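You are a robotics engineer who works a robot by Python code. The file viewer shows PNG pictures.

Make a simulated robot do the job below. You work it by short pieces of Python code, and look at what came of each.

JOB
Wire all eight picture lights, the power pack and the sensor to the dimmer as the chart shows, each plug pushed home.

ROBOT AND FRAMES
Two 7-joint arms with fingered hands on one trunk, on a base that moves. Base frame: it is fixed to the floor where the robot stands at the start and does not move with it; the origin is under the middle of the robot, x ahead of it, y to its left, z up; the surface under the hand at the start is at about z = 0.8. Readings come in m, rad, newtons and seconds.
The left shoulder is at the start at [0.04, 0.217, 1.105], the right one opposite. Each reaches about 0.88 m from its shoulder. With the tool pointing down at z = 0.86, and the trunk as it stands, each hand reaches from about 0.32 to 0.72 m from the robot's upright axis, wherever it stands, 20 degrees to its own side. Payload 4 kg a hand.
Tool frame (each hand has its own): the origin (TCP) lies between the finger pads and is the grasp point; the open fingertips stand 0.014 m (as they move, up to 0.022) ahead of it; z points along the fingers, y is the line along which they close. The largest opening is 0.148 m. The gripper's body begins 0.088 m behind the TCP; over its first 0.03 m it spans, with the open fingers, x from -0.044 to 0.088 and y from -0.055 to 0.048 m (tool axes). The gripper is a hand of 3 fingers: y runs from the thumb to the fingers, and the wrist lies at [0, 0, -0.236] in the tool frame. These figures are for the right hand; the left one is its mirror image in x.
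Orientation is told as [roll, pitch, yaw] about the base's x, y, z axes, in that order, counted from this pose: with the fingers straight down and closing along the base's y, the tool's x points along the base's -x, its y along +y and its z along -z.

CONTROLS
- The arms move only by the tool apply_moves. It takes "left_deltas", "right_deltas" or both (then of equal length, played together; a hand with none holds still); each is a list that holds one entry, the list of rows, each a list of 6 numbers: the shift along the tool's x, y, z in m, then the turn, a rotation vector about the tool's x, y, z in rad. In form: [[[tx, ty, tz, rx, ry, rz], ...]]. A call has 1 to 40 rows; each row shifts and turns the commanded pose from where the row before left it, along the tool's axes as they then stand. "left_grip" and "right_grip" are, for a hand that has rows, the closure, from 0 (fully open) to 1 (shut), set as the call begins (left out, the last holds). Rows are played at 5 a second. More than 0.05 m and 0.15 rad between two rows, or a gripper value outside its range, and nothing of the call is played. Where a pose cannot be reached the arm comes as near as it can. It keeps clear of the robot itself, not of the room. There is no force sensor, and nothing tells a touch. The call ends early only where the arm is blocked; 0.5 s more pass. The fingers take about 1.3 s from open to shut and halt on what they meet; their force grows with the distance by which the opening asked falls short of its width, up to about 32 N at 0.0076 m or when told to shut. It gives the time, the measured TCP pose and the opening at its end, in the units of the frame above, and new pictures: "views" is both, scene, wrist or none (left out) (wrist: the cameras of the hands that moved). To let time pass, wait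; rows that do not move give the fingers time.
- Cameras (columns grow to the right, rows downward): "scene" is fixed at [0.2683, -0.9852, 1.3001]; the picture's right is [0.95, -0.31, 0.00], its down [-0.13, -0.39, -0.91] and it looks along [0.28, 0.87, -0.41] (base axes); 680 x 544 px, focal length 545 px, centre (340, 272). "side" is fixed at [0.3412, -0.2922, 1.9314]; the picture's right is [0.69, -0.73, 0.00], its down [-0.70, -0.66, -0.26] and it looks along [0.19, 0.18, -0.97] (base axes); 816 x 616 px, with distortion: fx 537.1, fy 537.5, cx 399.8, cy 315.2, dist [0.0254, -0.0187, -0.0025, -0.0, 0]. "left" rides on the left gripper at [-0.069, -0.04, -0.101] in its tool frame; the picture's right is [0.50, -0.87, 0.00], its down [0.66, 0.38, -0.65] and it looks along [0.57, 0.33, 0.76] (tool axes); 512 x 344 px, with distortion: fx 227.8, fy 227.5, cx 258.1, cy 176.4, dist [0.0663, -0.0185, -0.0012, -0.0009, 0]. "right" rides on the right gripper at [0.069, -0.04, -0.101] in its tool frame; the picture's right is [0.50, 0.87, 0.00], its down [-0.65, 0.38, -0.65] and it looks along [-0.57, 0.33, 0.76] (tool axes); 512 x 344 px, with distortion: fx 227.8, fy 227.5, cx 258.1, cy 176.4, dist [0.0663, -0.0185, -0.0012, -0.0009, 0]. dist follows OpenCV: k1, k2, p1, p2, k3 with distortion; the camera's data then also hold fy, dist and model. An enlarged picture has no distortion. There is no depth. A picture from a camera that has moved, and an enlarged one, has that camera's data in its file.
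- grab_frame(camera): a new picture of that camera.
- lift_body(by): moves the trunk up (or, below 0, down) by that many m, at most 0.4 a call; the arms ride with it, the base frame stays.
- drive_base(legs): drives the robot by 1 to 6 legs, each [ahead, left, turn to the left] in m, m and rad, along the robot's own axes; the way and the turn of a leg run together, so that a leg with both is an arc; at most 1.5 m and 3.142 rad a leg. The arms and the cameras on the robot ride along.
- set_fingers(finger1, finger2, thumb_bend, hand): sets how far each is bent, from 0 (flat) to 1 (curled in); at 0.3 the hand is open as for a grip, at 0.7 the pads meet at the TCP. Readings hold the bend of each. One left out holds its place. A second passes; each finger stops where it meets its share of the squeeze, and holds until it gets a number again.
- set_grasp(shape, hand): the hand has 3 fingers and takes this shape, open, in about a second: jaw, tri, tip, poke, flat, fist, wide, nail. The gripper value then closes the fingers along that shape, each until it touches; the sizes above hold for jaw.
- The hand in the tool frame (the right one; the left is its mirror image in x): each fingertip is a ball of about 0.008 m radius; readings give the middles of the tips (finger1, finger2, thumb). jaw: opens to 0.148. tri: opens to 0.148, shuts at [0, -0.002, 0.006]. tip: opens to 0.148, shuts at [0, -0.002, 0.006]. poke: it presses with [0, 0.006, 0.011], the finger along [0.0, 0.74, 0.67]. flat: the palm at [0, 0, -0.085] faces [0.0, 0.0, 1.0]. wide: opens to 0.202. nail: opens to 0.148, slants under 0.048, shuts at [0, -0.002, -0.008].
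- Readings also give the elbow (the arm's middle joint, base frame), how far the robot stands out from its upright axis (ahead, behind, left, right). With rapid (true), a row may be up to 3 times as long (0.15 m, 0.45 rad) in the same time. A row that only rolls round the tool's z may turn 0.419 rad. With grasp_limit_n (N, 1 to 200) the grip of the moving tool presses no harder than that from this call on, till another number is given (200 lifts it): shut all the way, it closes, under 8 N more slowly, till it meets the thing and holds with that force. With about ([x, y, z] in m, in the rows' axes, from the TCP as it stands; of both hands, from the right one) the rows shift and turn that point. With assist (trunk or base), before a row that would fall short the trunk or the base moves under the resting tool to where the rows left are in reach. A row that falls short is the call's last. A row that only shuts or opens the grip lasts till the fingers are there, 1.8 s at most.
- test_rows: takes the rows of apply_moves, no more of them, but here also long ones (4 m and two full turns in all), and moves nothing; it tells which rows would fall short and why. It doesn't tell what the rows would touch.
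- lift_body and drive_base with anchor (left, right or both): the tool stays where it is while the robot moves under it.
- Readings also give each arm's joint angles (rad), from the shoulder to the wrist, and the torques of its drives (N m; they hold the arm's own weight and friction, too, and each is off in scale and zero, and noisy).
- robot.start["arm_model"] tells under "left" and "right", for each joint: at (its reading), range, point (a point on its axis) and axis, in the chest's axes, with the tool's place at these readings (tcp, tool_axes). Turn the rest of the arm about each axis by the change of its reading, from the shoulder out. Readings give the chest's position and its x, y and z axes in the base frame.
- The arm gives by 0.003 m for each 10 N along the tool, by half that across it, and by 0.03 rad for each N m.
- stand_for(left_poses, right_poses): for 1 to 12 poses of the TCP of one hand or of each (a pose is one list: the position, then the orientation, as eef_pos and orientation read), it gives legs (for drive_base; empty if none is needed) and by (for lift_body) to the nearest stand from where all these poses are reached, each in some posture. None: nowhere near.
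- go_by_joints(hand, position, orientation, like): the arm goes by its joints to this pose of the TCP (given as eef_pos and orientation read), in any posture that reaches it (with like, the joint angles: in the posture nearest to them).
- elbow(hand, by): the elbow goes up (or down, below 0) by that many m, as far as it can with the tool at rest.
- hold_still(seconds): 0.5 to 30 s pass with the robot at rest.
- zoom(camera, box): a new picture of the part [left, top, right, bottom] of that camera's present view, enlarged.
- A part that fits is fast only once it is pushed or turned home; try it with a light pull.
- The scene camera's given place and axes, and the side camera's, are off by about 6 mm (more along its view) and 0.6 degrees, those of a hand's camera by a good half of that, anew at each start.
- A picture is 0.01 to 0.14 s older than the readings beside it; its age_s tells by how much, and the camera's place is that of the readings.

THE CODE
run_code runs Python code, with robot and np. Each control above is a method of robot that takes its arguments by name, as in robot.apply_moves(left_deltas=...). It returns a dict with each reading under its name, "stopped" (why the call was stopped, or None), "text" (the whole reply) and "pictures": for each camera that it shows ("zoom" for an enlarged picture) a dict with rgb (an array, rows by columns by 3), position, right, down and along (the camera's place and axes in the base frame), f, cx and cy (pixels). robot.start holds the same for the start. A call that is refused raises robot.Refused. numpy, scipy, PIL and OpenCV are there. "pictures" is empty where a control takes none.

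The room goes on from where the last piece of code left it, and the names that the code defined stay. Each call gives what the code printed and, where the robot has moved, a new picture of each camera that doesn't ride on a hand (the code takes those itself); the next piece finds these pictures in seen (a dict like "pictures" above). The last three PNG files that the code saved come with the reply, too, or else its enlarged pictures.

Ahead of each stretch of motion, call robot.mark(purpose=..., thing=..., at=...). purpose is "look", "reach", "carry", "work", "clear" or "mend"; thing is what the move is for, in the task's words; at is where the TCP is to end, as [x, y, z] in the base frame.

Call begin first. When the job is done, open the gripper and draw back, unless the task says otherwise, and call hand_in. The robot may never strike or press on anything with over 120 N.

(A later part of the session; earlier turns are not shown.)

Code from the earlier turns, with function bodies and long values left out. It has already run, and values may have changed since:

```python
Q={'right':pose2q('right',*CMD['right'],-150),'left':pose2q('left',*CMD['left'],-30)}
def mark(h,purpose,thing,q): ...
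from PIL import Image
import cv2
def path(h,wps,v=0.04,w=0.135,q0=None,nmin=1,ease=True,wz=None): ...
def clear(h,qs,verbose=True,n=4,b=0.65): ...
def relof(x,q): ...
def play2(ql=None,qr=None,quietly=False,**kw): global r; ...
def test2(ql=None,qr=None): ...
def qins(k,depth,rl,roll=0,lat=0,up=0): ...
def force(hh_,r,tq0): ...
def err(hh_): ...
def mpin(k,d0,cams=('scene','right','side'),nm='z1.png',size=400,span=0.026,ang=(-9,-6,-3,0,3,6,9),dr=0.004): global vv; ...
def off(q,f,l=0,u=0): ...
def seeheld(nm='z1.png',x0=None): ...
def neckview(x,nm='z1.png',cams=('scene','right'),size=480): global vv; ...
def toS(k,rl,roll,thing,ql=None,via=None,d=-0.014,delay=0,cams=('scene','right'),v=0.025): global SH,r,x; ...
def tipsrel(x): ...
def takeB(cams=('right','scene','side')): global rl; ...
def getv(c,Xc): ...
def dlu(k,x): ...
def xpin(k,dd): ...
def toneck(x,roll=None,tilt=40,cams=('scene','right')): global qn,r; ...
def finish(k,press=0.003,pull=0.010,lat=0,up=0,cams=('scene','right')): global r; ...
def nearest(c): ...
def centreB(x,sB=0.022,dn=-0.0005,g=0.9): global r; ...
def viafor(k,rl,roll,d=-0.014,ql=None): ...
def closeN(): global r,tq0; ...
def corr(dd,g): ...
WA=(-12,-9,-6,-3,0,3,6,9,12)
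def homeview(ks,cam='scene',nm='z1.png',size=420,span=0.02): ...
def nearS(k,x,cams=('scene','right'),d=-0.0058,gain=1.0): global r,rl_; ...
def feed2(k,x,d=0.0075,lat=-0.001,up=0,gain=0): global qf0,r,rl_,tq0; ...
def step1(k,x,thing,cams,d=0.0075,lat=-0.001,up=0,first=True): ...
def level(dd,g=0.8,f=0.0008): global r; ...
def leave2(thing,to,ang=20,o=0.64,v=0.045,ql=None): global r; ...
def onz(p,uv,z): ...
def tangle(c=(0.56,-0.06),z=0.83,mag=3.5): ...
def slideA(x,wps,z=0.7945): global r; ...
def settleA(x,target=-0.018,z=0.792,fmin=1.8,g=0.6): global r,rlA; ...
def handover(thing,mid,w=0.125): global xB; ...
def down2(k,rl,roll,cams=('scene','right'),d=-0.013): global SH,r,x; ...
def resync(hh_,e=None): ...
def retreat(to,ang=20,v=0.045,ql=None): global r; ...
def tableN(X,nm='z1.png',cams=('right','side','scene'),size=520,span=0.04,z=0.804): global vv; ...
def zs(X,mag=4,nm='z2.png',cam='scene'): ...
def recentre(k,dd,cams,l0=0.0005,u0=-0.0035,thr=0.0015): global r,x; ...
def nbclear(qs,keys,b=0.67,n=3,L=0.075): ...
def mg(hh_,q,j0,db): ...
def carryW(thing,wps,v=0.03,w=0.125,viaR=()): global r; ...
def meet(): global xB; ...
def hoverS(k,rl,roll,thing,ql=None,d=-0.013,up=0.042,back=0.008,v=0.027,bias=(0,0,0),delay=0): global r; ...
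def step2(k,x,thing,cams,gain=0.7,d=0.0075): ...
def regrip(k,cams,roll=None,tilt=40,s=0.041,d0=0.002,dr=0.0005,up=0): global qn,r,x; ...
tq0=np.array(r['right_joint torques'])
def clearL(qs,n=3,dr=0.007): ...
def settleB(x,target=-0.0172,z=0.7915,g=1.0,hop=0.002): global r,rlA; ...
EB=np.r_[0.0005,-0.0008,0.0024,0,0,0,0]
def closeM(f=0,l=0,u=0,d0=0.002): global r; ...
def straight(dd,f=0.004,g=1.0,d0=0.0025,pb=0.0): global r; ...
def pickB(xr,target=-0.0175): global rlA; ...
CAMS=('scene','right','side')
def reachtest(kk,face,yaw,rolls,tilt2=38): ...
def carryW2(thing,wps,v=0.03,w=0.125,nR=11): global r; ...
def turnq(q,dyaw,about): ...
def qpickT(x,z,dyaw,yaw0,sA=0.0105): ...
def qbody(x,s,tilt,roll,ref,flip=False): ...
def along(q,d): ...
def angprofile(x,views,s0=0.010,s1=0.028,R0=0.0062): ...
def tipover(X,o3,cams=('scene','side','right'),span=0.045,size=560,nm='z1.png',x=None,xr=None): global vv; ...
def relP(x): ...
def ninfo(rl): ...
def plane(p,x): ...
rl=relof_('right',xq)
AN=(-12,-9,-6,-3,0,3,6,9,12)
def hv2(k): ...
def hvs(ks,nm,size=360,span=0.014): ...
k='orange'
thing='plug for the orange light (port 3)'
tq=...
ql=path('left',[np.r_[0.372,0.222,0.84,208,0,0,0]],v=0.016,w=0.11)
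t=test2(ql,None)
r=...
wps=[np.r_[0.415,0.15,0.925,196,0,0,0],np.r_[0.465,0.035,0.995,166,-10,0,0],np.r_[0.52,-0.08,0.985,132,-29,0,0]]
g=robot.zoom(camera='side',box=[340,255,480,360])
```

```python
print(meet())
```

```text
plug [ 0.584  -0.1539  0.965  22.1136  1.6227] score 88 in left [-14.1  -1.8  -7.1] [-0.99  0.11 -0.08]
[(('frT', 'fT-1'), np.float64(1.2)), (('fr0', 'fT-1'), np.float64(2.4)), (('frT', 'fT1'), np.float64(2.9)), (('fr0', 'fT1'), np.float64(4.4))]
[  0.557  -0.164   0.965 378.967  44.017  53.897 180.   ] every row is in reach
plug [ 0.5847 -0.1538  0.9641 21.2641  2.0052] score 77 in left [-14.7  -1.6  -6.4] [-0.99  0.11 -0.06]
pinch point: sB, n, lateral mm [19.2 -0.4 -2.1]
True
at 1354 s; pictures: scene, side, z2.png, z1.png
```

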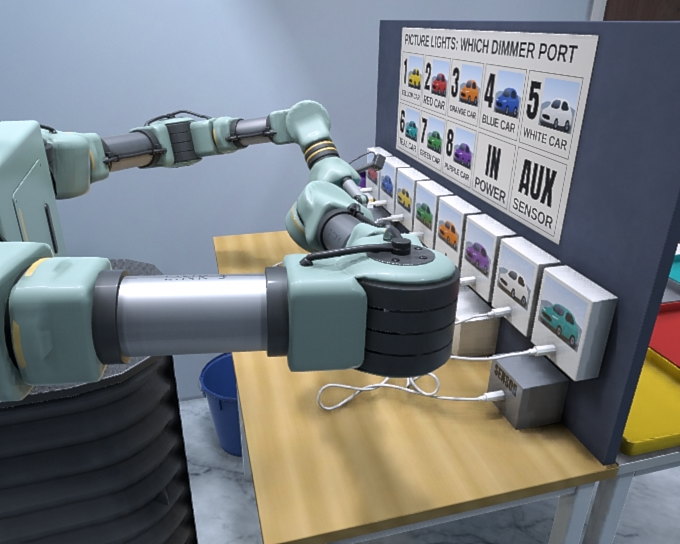

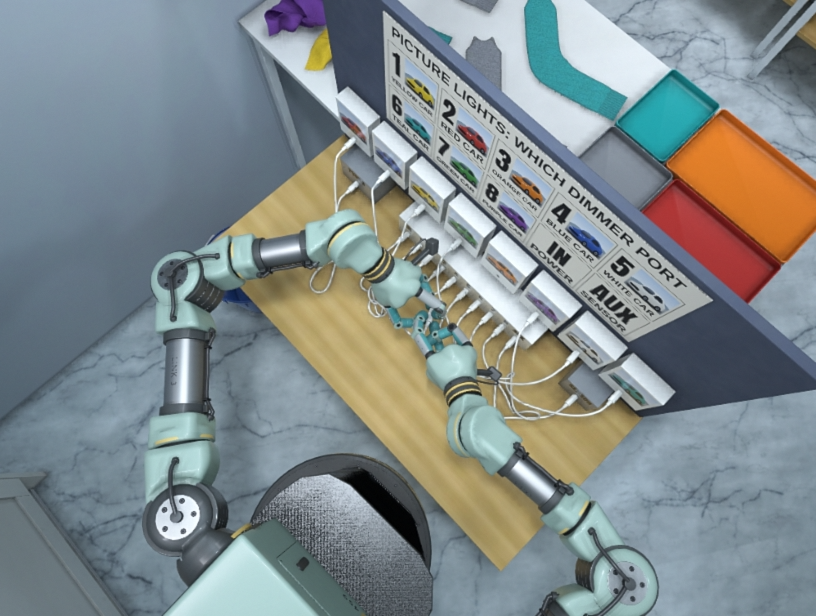

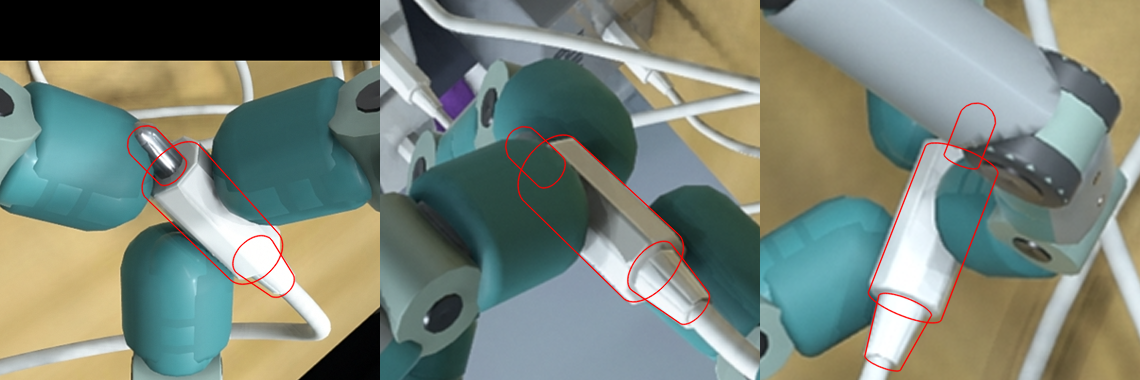

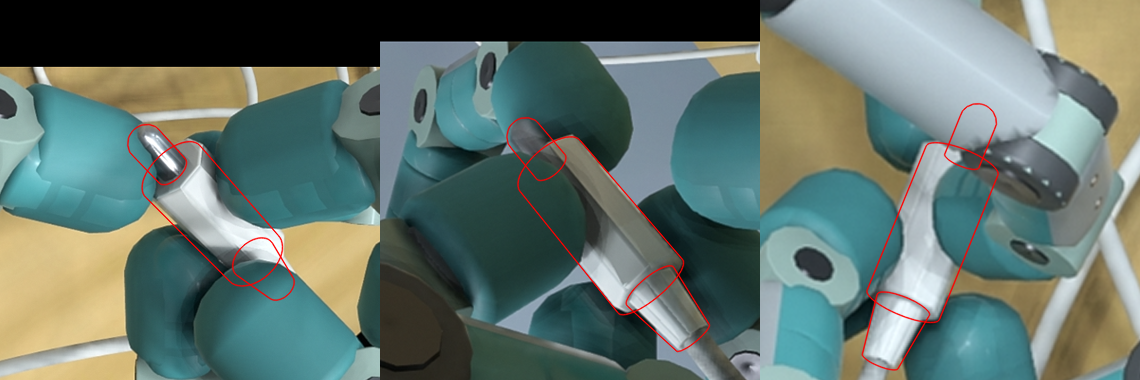

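```python
print(takeB(cams=('right','side'))); ninfo(rl)
```

```text
[0.68, 0.64, 1.0] [[0.0089, 0.0044, 0.0069], [-0.0148, 0.0081, 0.0098]] sep 0.0237
1357.8 [[0.0074, 0.0018, 0.0058], [-0.0155, 0.0076, 0.011]]
score 91 52 in pinch [ -4.2 -14.6  25.6] [-0.019 -0.709  0.705] tilt 44.8
s 19.1 n -1.4
True
in pinch [ -4.2 -14.6  25.6] [-0.019 -0.709  0.705] tilt 44.8 s 19.1 n -1.4
at 1358 s; pictures: scene, side, z1.png
```

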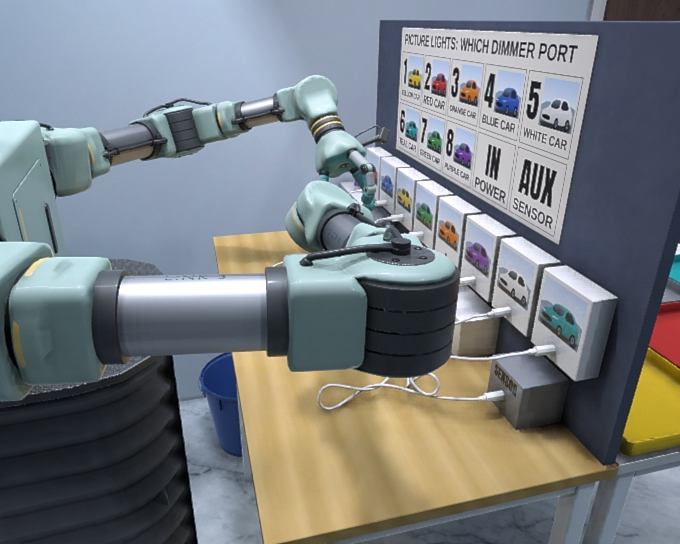

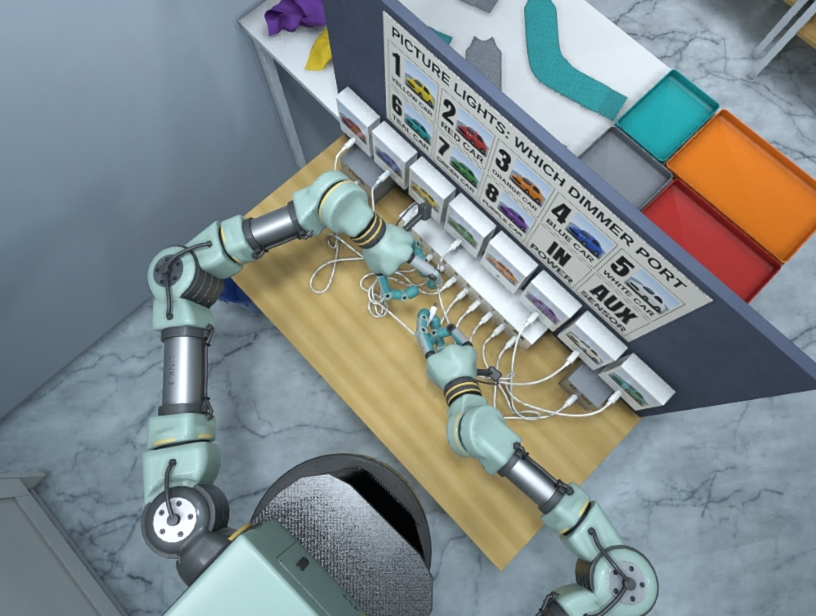

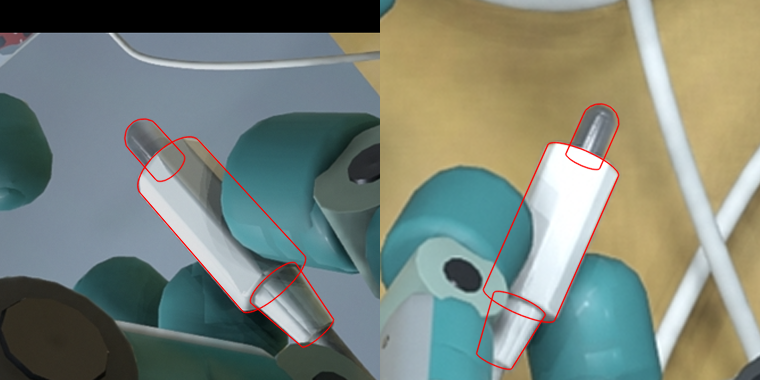

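```python
QLEND=np.r_[0.43,0.06,1.02,150,-10,0,0]
ql=path('left',[np.r_[0.49,-0.04,1.02,122,-33,0,0],QLEND],v=0.04,w=0.14); print(len(ql),test2(ql,None)[:200])
for roll in (10,14,18,22):
    pre=qins(k,-0.016,rl,roll); print(roll,pre.round(3)); via=viafor(k,rl,roll,ql=ql); nk=qins(k,0.003,rl,roll); clear('right',[nk],n=3); nbclear([nk],['green','purple'])
    nk2=nk.copy(); nk2[4]=38
    if via: print(test2(None,path('right',via+[qins(k,-0.034,rl,roll,up=0.012),pre,nk,off(nk2,-0.02),off(nk2,0.003)],v=0.025,w=0.1))[:150])
```

```text
9 every row is in reach
10 [  0.679  -0.196   0.92  355.908  44.642  10.    180.   ]
via 0 0 0
clear [('thumbk', 'lights', 23), ('f20', 'lights', 26), ('f10', 'lights', 27)]
neigh [(('f11', 'purple'), 30), (('f12', 'purple'), 39), (('f21', 'green'), 46)]
every row is in reach
14 [  0.679  -0.196   0.92  355.892  44.563  14.    180.   ]
via 0 0 0
clear [('thumbk', 'lights', 23), ('f20', 'lights', 26), ('f10', 'lights', 27)]
neigh [(('f11', 'purple'), 30), (('f12', 'purple'), 36), (('f21', 'green'), 49)]
every row is in reach
18 [  0.679  -0.196   0.92  355.869  44.481  18.    180.   ]
via 0 0 0
clear [('thumbk', 'lights', 23), ('f20', 'lights', 26), ('f10', 'lights', 27)]
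neigh [(('f11', 'purple'), 29), (('f12', 'purple'), 34), (('f21', 'green'), 52)]
every row is in reach
22 [  0.679  -0.196   0.92  355.84   44.396  22.    180.   ]
via 0 0 0
clear [('thumbk', 'lights', 23), ('f20', 'lights', 26), ('f10', 'lights', 27)]
neigh [(('f11', 'purple'), 30), (('f12', 'purple'), 32), (('cam', 'purple'), 52)]
every row is in reach
at 1358 s; pictures: scene, side
```

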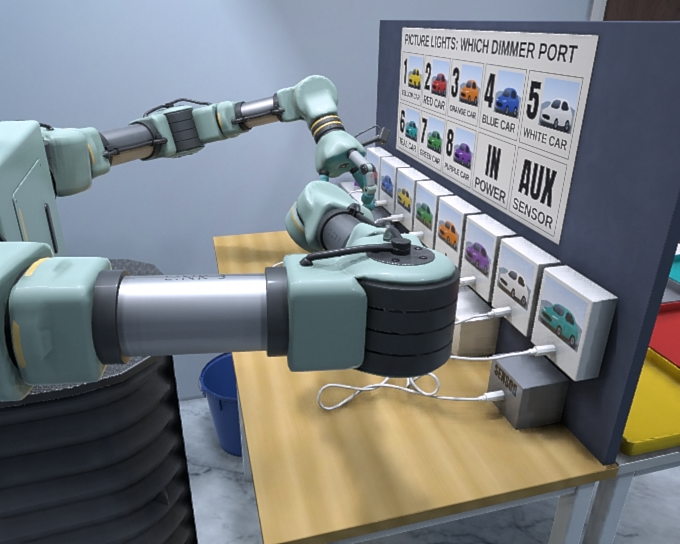

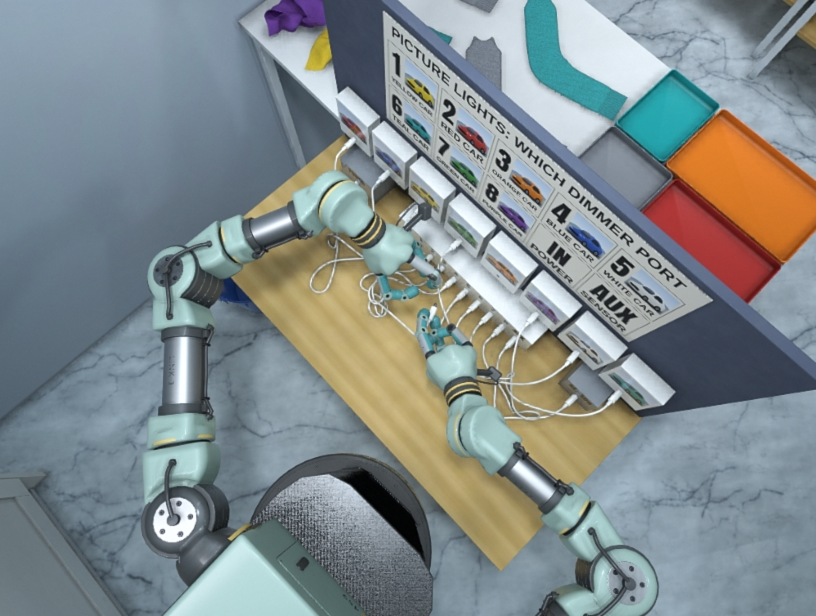

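```python
roll=14; via=viafor(k,rl,roll,ql=ql); x=toS(k,rl,roll,thing,ql=ql,via=via,cams=CAMS,delay=1,d=-0.016)
if x is not None: ninfo(relof(x,Q['right']+EB))
```

```text
via 0 0 0
clear [('f10', 'dimmer', 41), ('thumbk', 'lights', 43)]
13 hands 0.03 every row is in reach
1360.7 [[0.0074, 0.0018, 0.0058], [-0.0169, 0.0067, 0.0102]]
scene shift [ 0.1 -0.1 -0.1] ; right shift [ 1.4 -1.4 -0.8] ; side shift [-0.1 -0.2 -0.1] ; ball (depth,left,up) [-15.1  -2.4  -1.6] yaw err -0.7 pitch 3.9
in pinch [ -1.5 -14.7  27. ] [ 0.009 -0.663  0.748] tilt 48.5 s 20.0 n -1.6
at 1362 s; pictures: scene, side, z1.png
```

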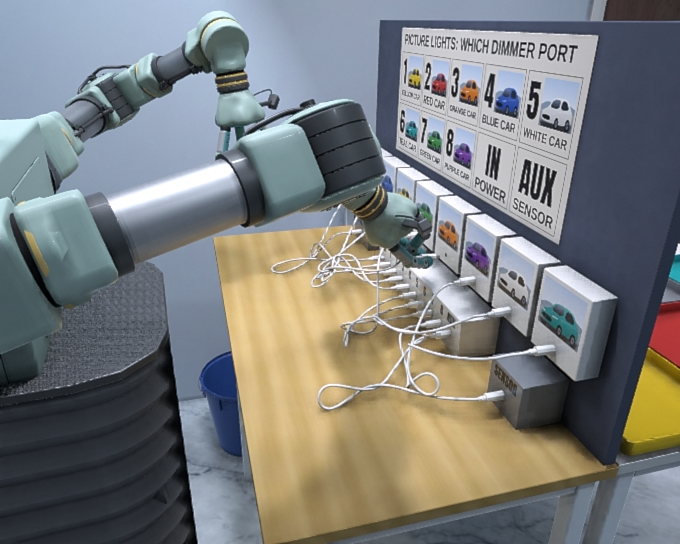

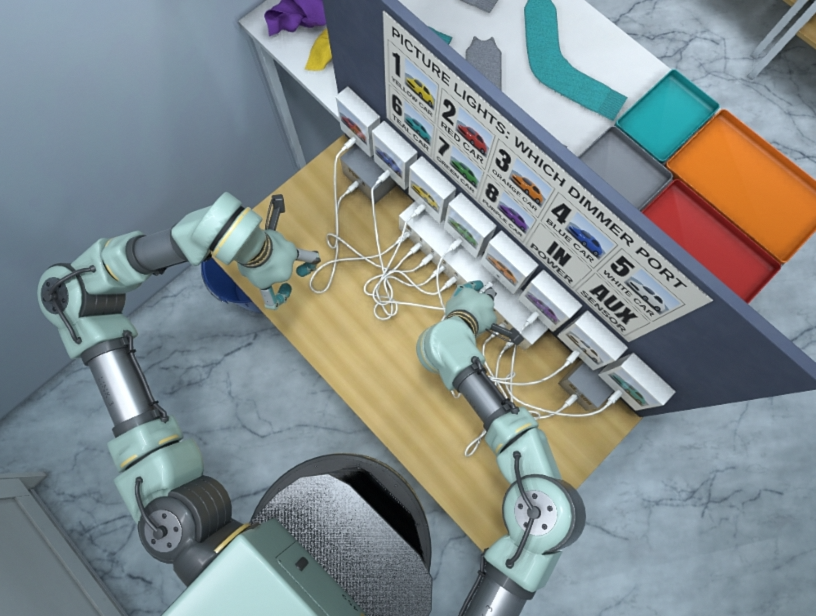

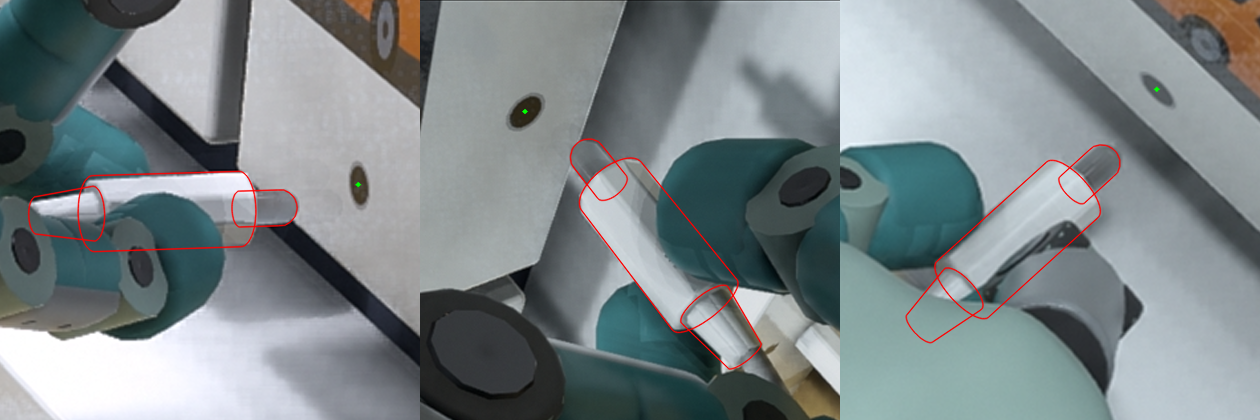

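```python
x,dd=step2(k,x,thing,CAMS,gain=0.3,d=0.0072); print(r['right_fingertips'],r['right_bend'])
```

```text
scene shift [ 0.1 -0.1 -0.1] ; right shift [ 0.9 -0.9 -0.6] ; side shift [-0.1 -0.4 -0.1] ; ball (depth,left,up) [-6.8  1.  -0.1] yaw err 2.4 pitch 4.1
[1.801, -0.145, -1.983, 1.26, -2.423, 1.203, 1.543]
[[0.0049, 0.0027, 0.0054], [-0.0164, 0.009, 0.0103]] F [ 6.6 -1.7 -0.1]
depth 1.6 mm (home 6.8) yaw err -1.0 pitch 1.9
[[0.0049, 0.0027, 0.0054], [-0.0164, 0.009, 0.0103], [-0.0007, 0.0283, -0.0379]] [0.71, 0.62, 1.0]
at 1370 s; pictures: scene, side, z2.png, z1.png
```

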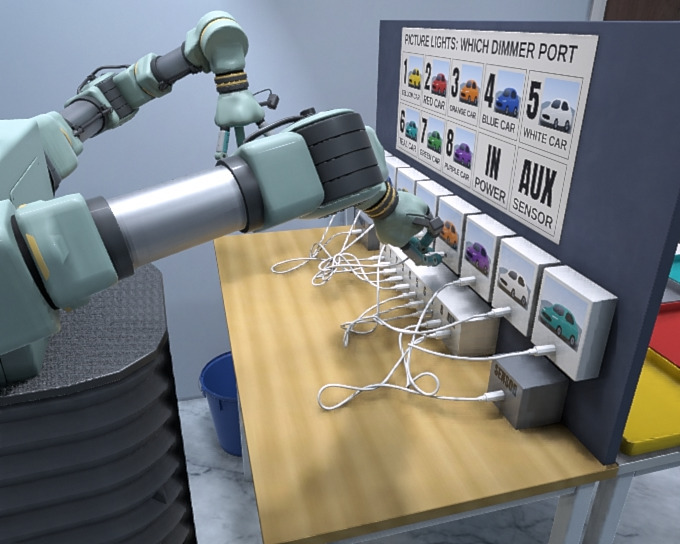

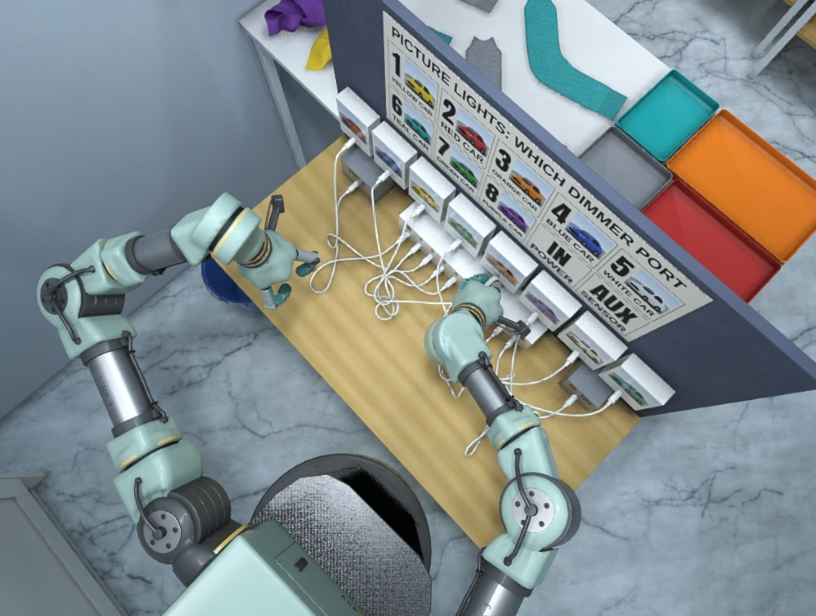

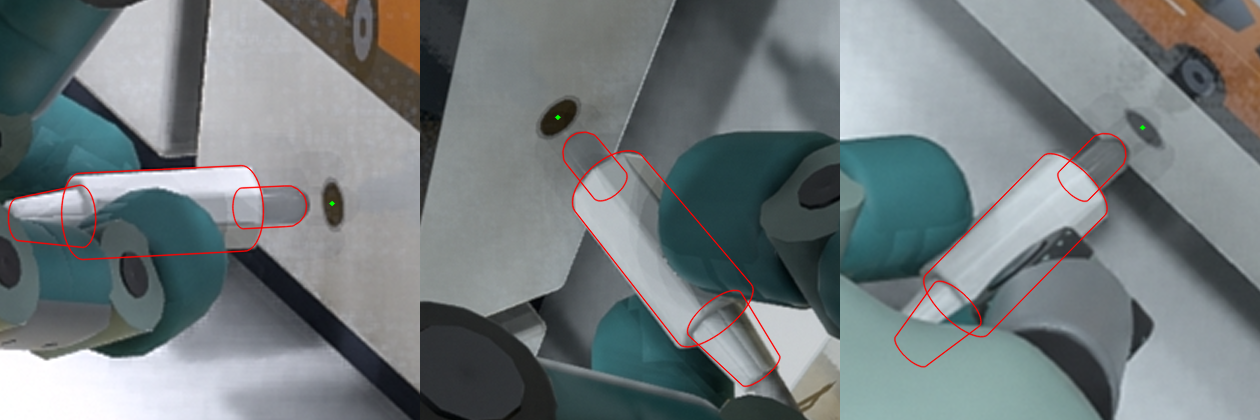

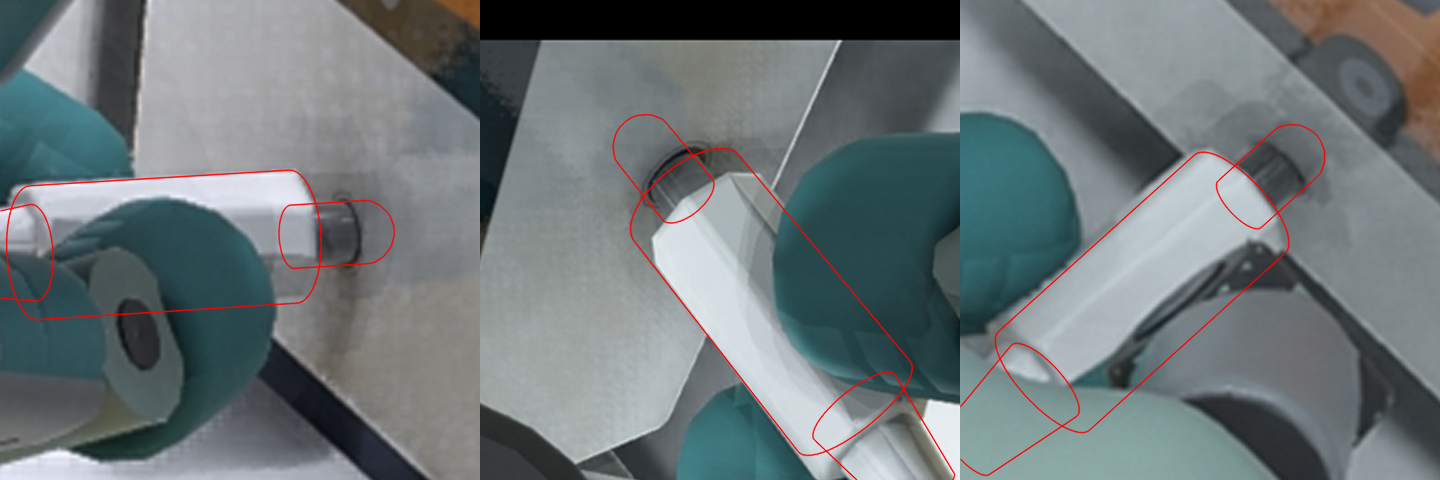

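```python
dd=regrip(k,CAMS,roll=roll,tilt=38,s=0.0405,up=0.0012,d0=0.002)
```

```text
depth 1.8 mm (home 6.8) yaw err 6.2 pitch 3.1
clear [('thumbk', 'lights', 14), ('f20', 'lights', 24)]
depth 1.5 mm (home 6.8) yaw err 4.0 pitch 3.0
tips in plug frame (s from face, left, up) [[39.3, -17.8, -8.4], [36.4, 17.4, 1.0], [79.8, -2.7, 16.7]]
err [ 3.  -4.6  2.5]
at 1373 s; pictures: scene, side, z2.png, z1.png
```

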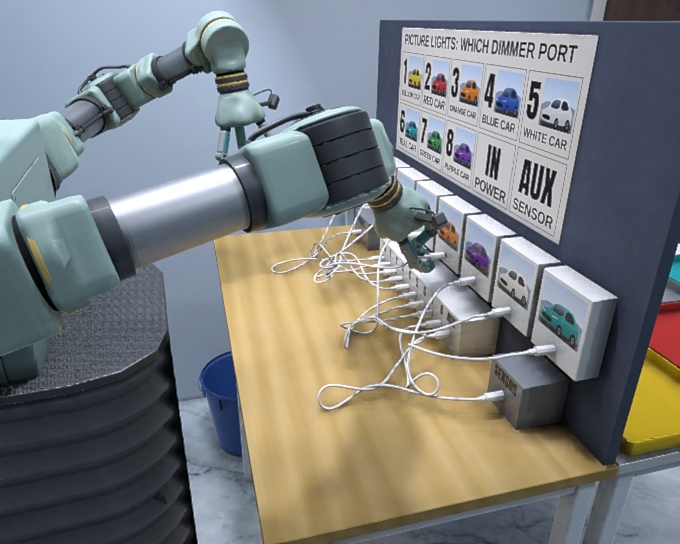

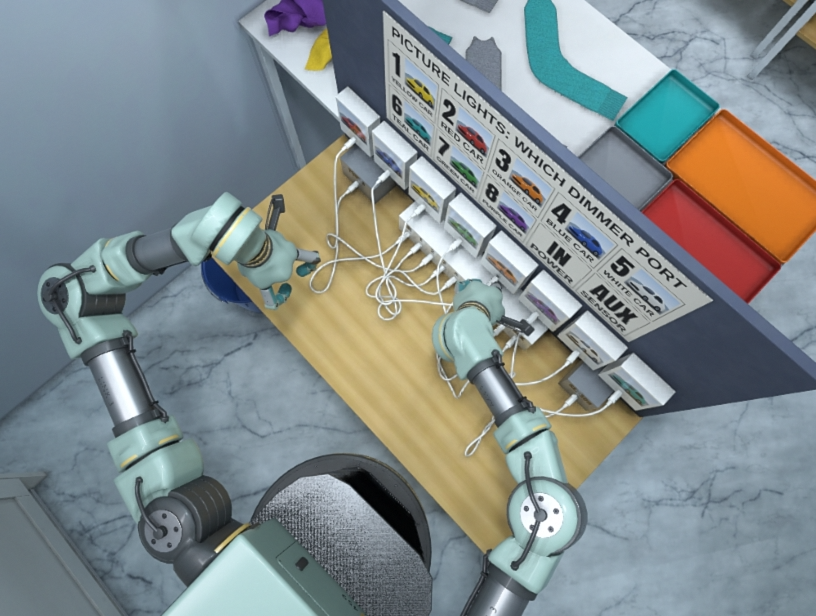

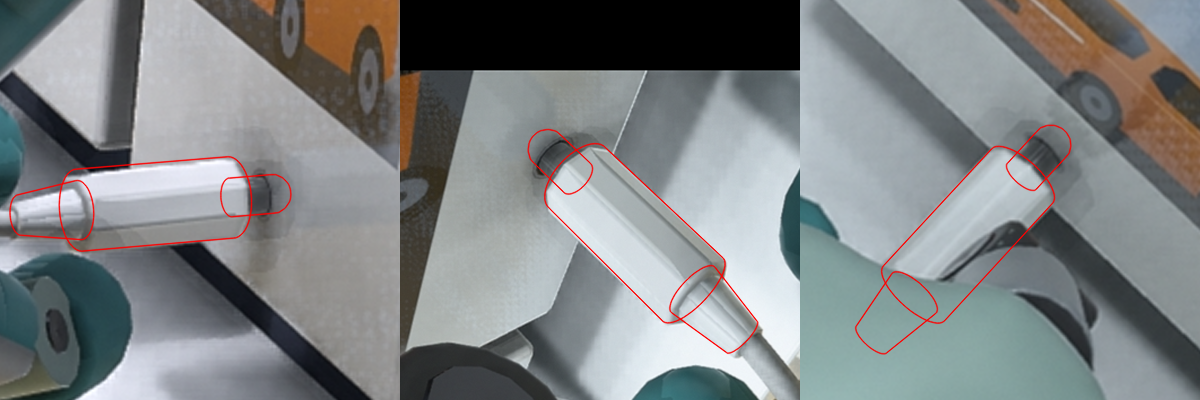

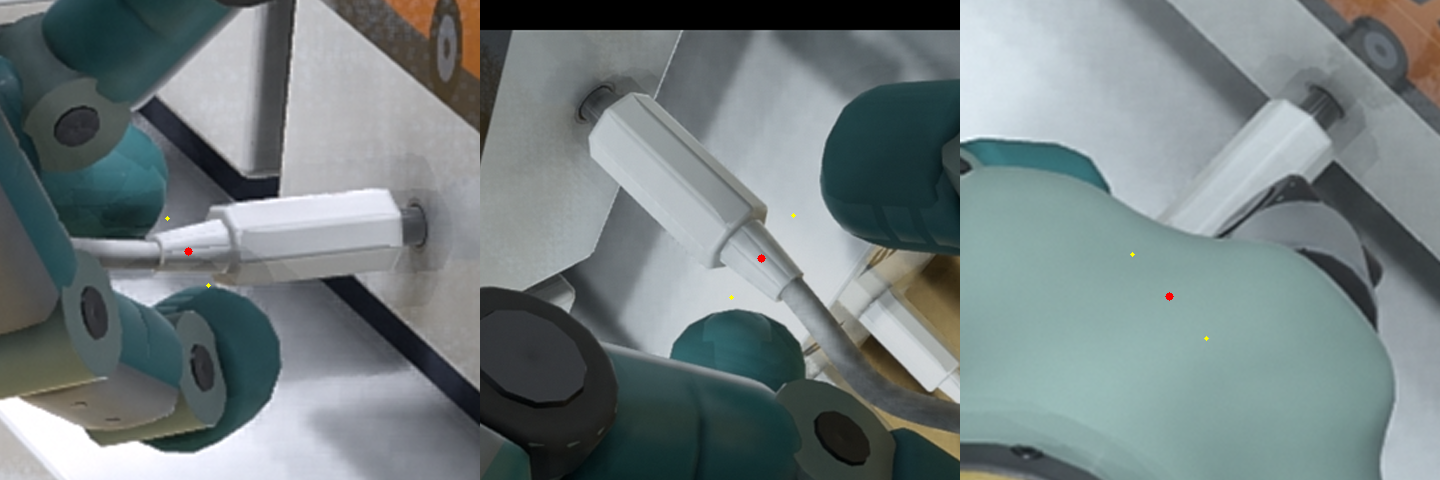

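```python
dd=closeM(-0.002,0.0003,0.0007); x=xpin(k,dd); tipsrel(x)
```

```text
[[0.0091, 0.0046, 0.007], [-0.0075, 0.0036, 0.0072]] [ 4.8  0.9 -1.6]
sep 0.0166
depth 1.5 mm (home 6.8) yaw err 6.2 pitch 3.1
tips in plug frame (s from face, left, up) [[35.6, -7.1, -2.8], [33.2, 8.8, 1.8], [83.0, 1.3, 18.4]]
at 1375 s; pictures: scene, side, z1.png
```

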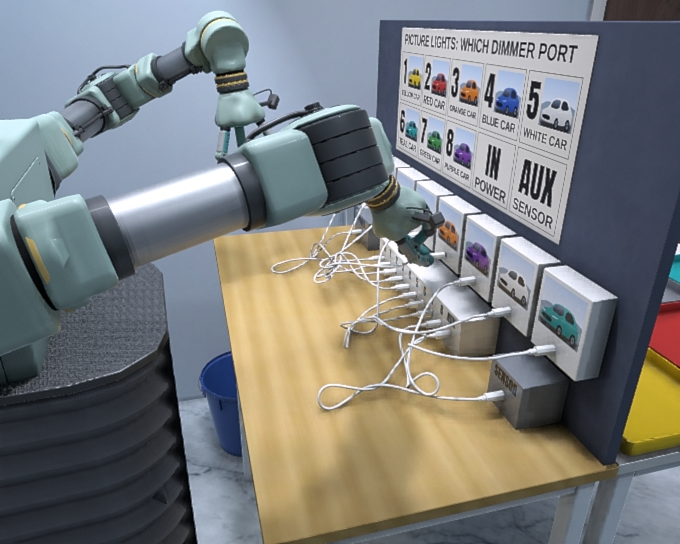

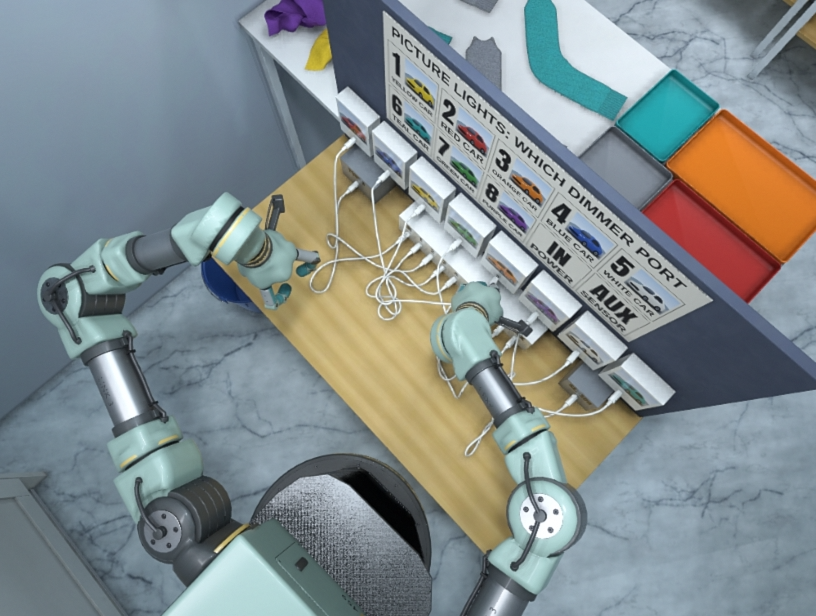

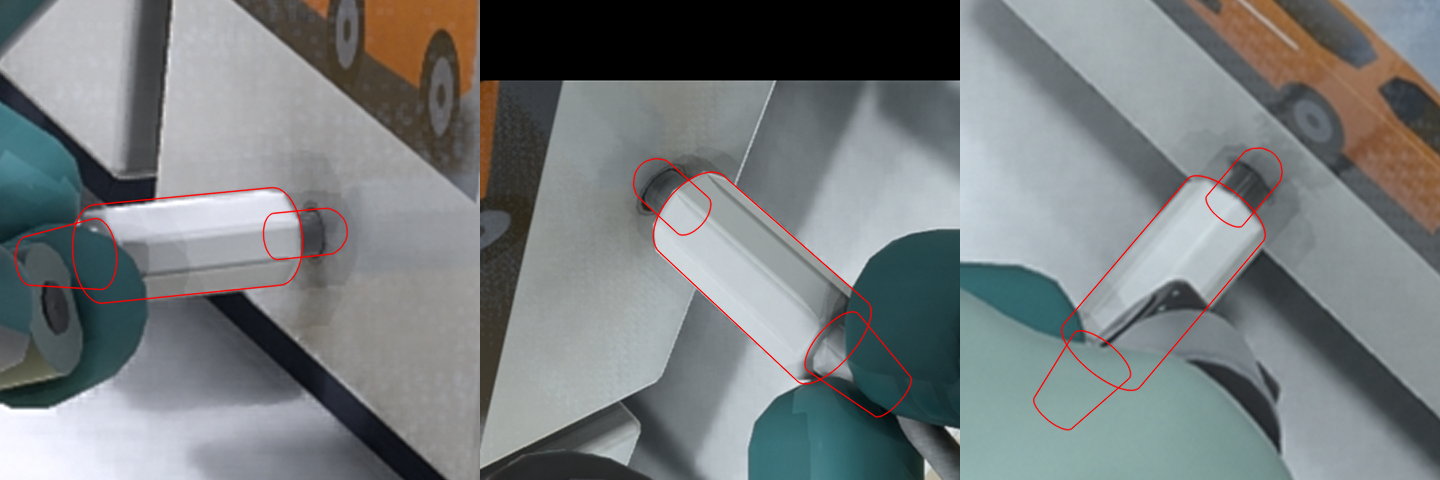

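```python
r=robot.set_fingers(finger1=0.662,finger2=0.662,hand='right')
dd=closeM(0,0.0012,-0.0014); x=xpin(k,dd); tipsrel(x)
```

```text
[[0.0077, 0.0026, 0.0063], [-0.0082, 0.0029, 0.0061]] [ 2.5 -1.7  1.3]
sep 0.0159
depth 1.3 mm (home 6.8) yaw err 6.0 pitch 4.3
tips in plug frame (s from face, left, up) [[34.5, -6.5, -2.7], [33.5, 8.9, 1.2], [83.8, 0.8, 15.4]]
at 1378 s; pictures: scene, side, z1.png
```

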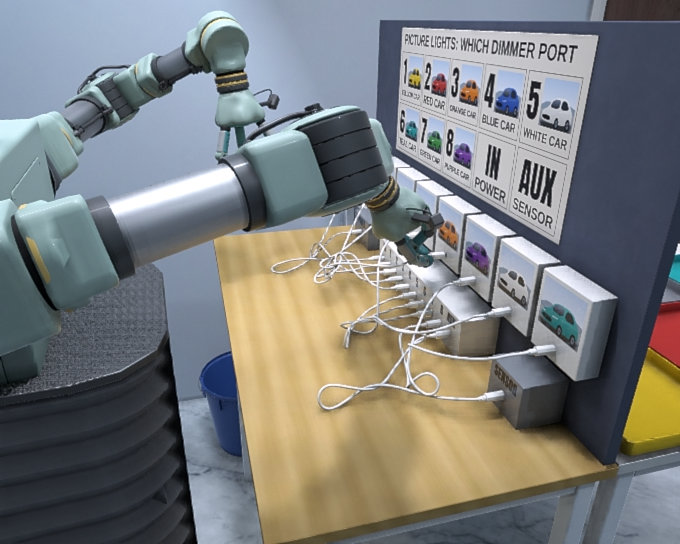

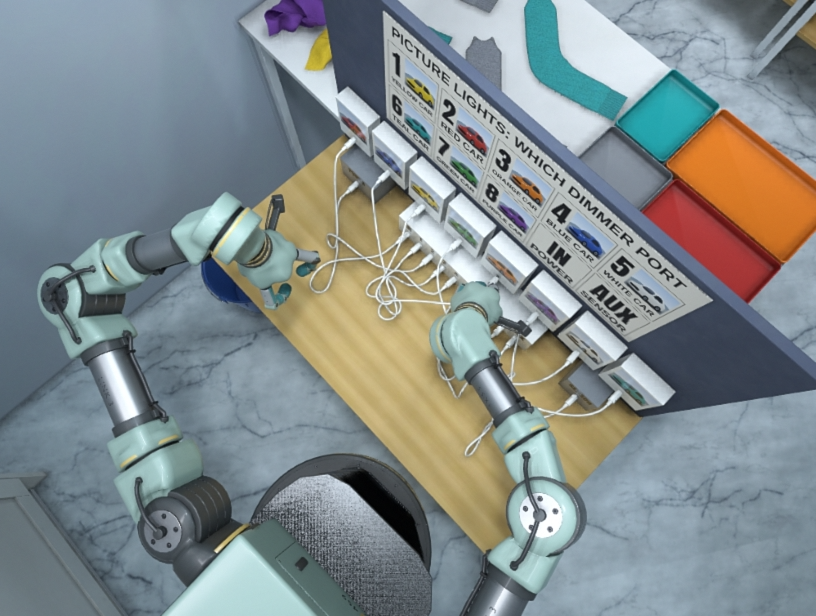

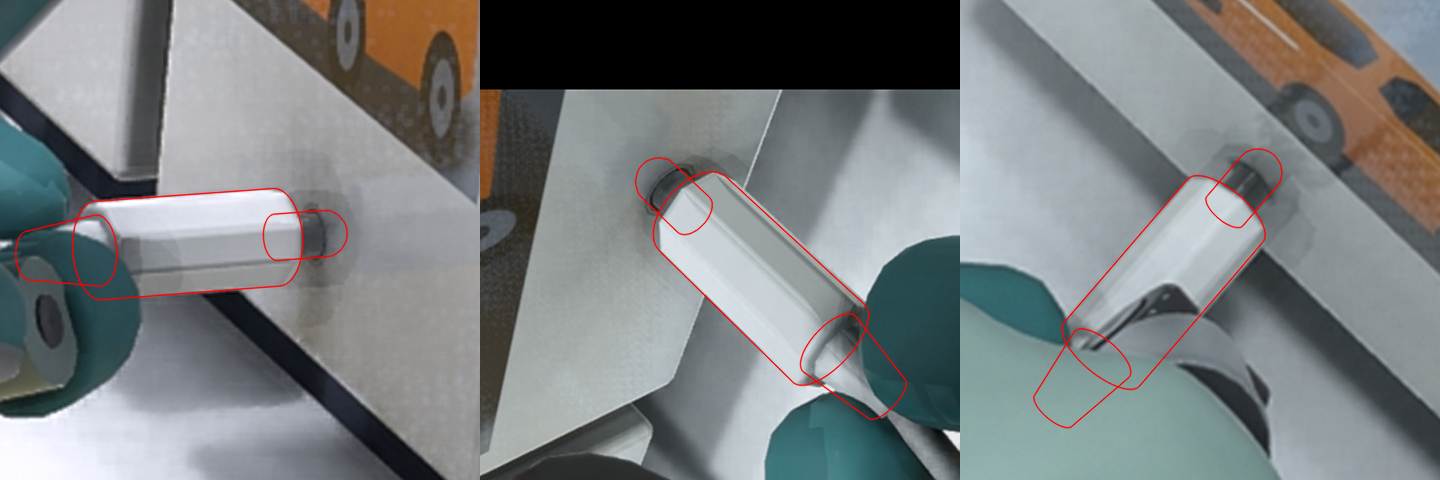

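```python
q=Q['right'].copy(); l,u=0.0022,-0.002
r=play2(None,[off(q,0.0006,0.5*l,0.5*u),off(q,0.002,l,u),off(q,0.0045,l,u),off(q,0.007,l,u),off(q,0.007,l,u)]); print(r['right_fingertips'][:2],'F',force('right',r,tq0))
dd=mpin(k,0.003,cams=CAMS,dr=0.002,ang=WA,size=480,span=0.03); tipsrel(xpin(k,dd))
```

```text
right t 1379.7 rows 5 err [ 0.1 -3.1  4.1] [-3.  5.  3.] q [ 1.78 -0.14 -1.91  1.15 -2.22  1.18  1.31] [0.68, 0.69, 1.0]
[[0.01, 0.0042, 0.006], [-0.0069, 0.0044, 0.0065]] F [ 6.4 -0.8 -0.1]
depth 2.4 mm (home 6.8) yaw err -0.1 pitch -5.8
tips in plug frame (s from face, left, up) [[30.2, -9.7, 0.9], [29.7, 6.8, 4.5], [73.9, -4.4, 27.0]]
at 1380 s; pictures: scene, side, z1.png
```

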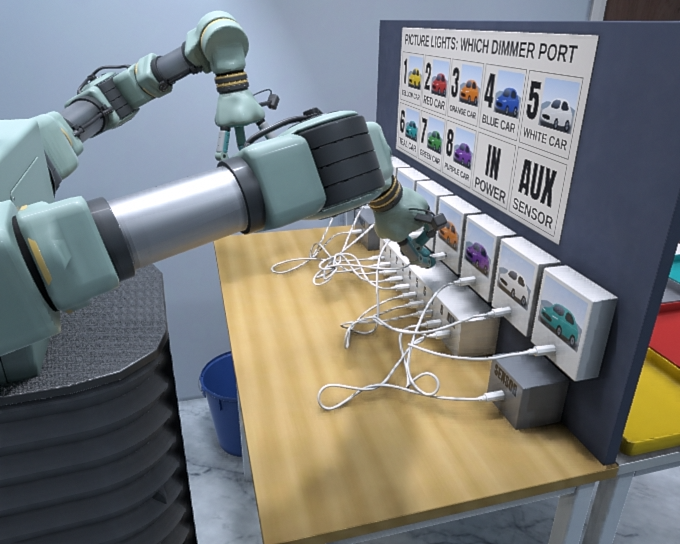

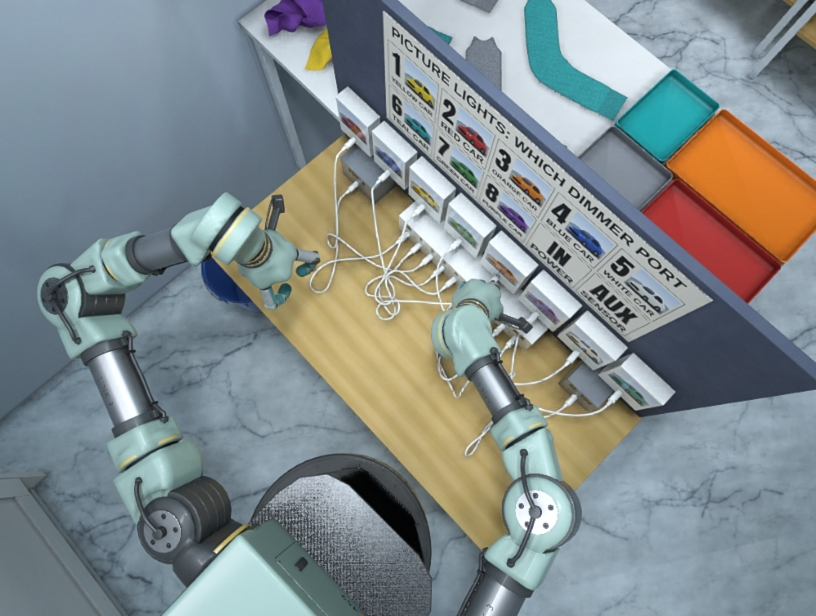

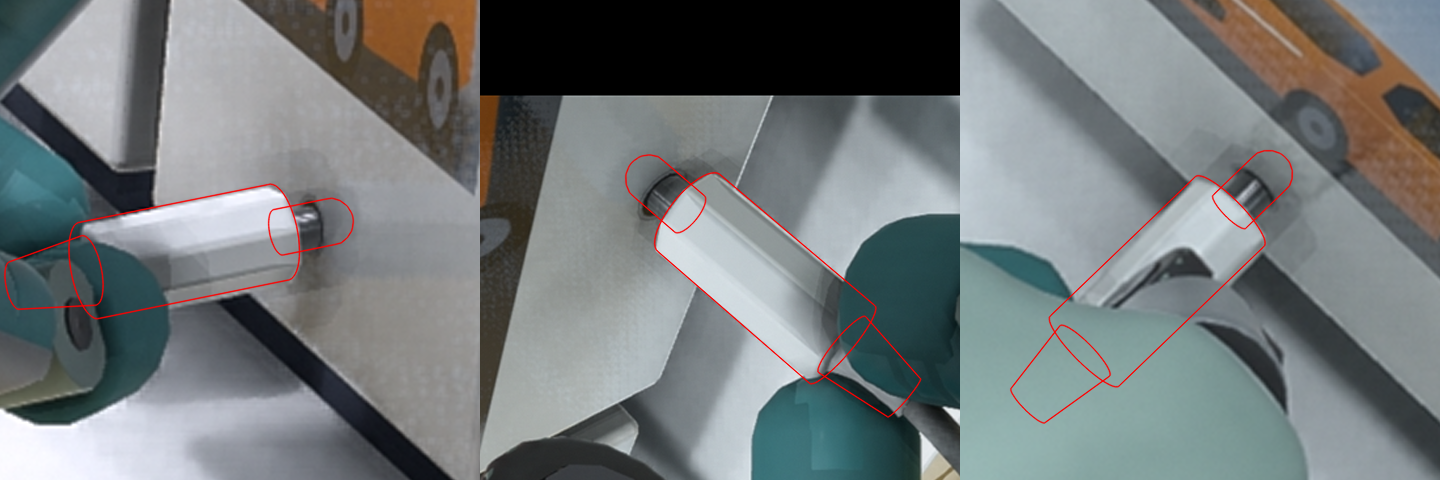

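```python
q=Q['right'].copy(); mark('right','mend',thing,off(q,-0.005,0,-0.003))
r=robot.set_fingers(finger1=0.655,finger2=0.655,hand='right')
r=play2(None,[off(q,-0.005,0.0005,-0.003)]*2,quietly=True)
dd=mpin(k,0.0024,cams=CAMS,size=400,span=0.03,dr=0.001,ang=AN,nm='z2.png'); x=xpin(k,dd); tipsrel(x); neckview(x,cams=CAMS); print('err',(err('right')[:3]*1000).round(1))
```

```text
depth 2.7 mm (home 6.8) yaw err 0.8 pitch -4.2
tips in plug frame (s from face, left, up) [[37.9, -13.6, -5.7], [36.9, 15.3, 0.6], [78.0, -3.6, 23.6]]
err [ 3.4 -5.2  4.6]
at 1381 s; pictures: scene, side, z2.png, z1.png
```

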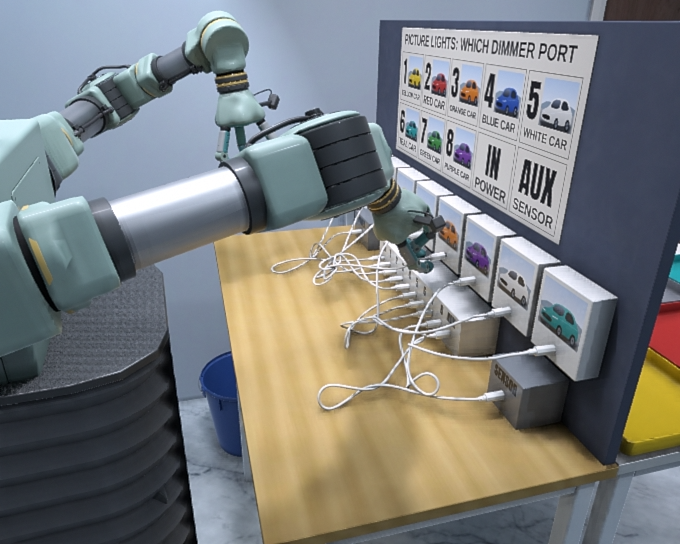

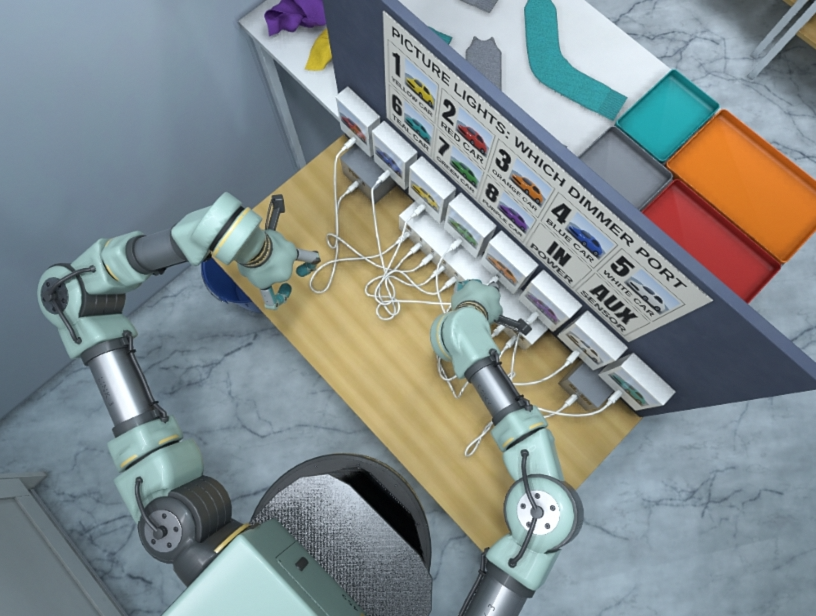

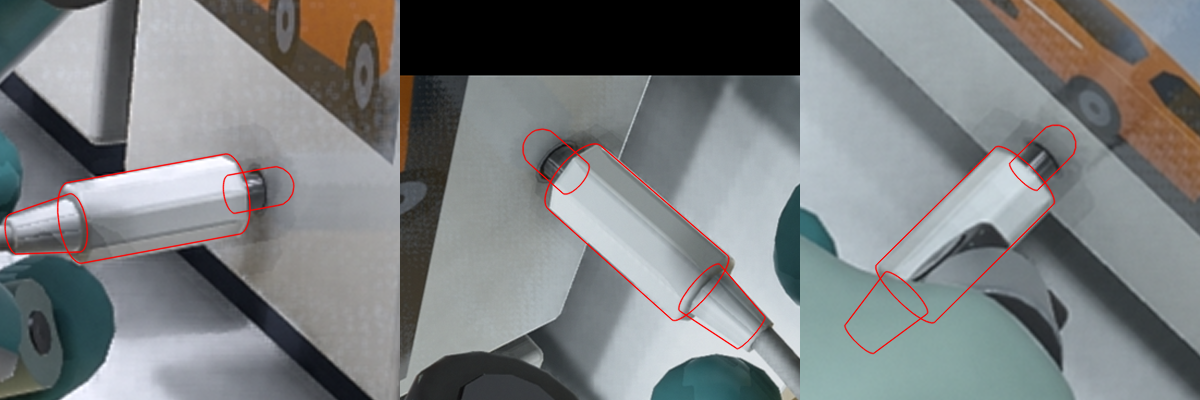

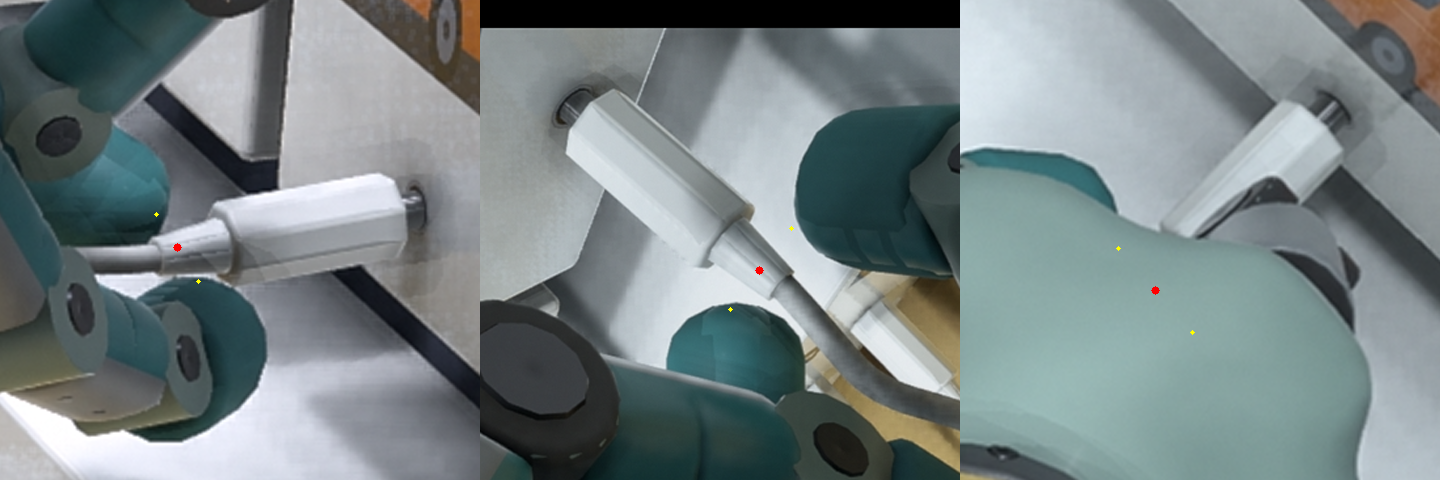

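```python
mark('right','work',thing,off(Q['right'],0.011))
dd=closeM(-0.0004,0,-0.0015,d0=0.0026); x=xpin(k,dd); tipsrel(x)
```

```text
[[0.0079, 0.0043, 0.006], [-0.0074, 0.0035, 0.0065]] [ 1.8 -0.9  0.4]
sep 0.0153
depth 2.4 mm (home 6.8) yaw err 3.2 pitch -0.2
tips in plug frame (s from face, left, up) [[34.9, -5.4, -6.3], [33.1, 9.3, -2.5], [80.6, 0.1, 16.4]]
at 1383 s; pictures: scene, side, z1.png
```

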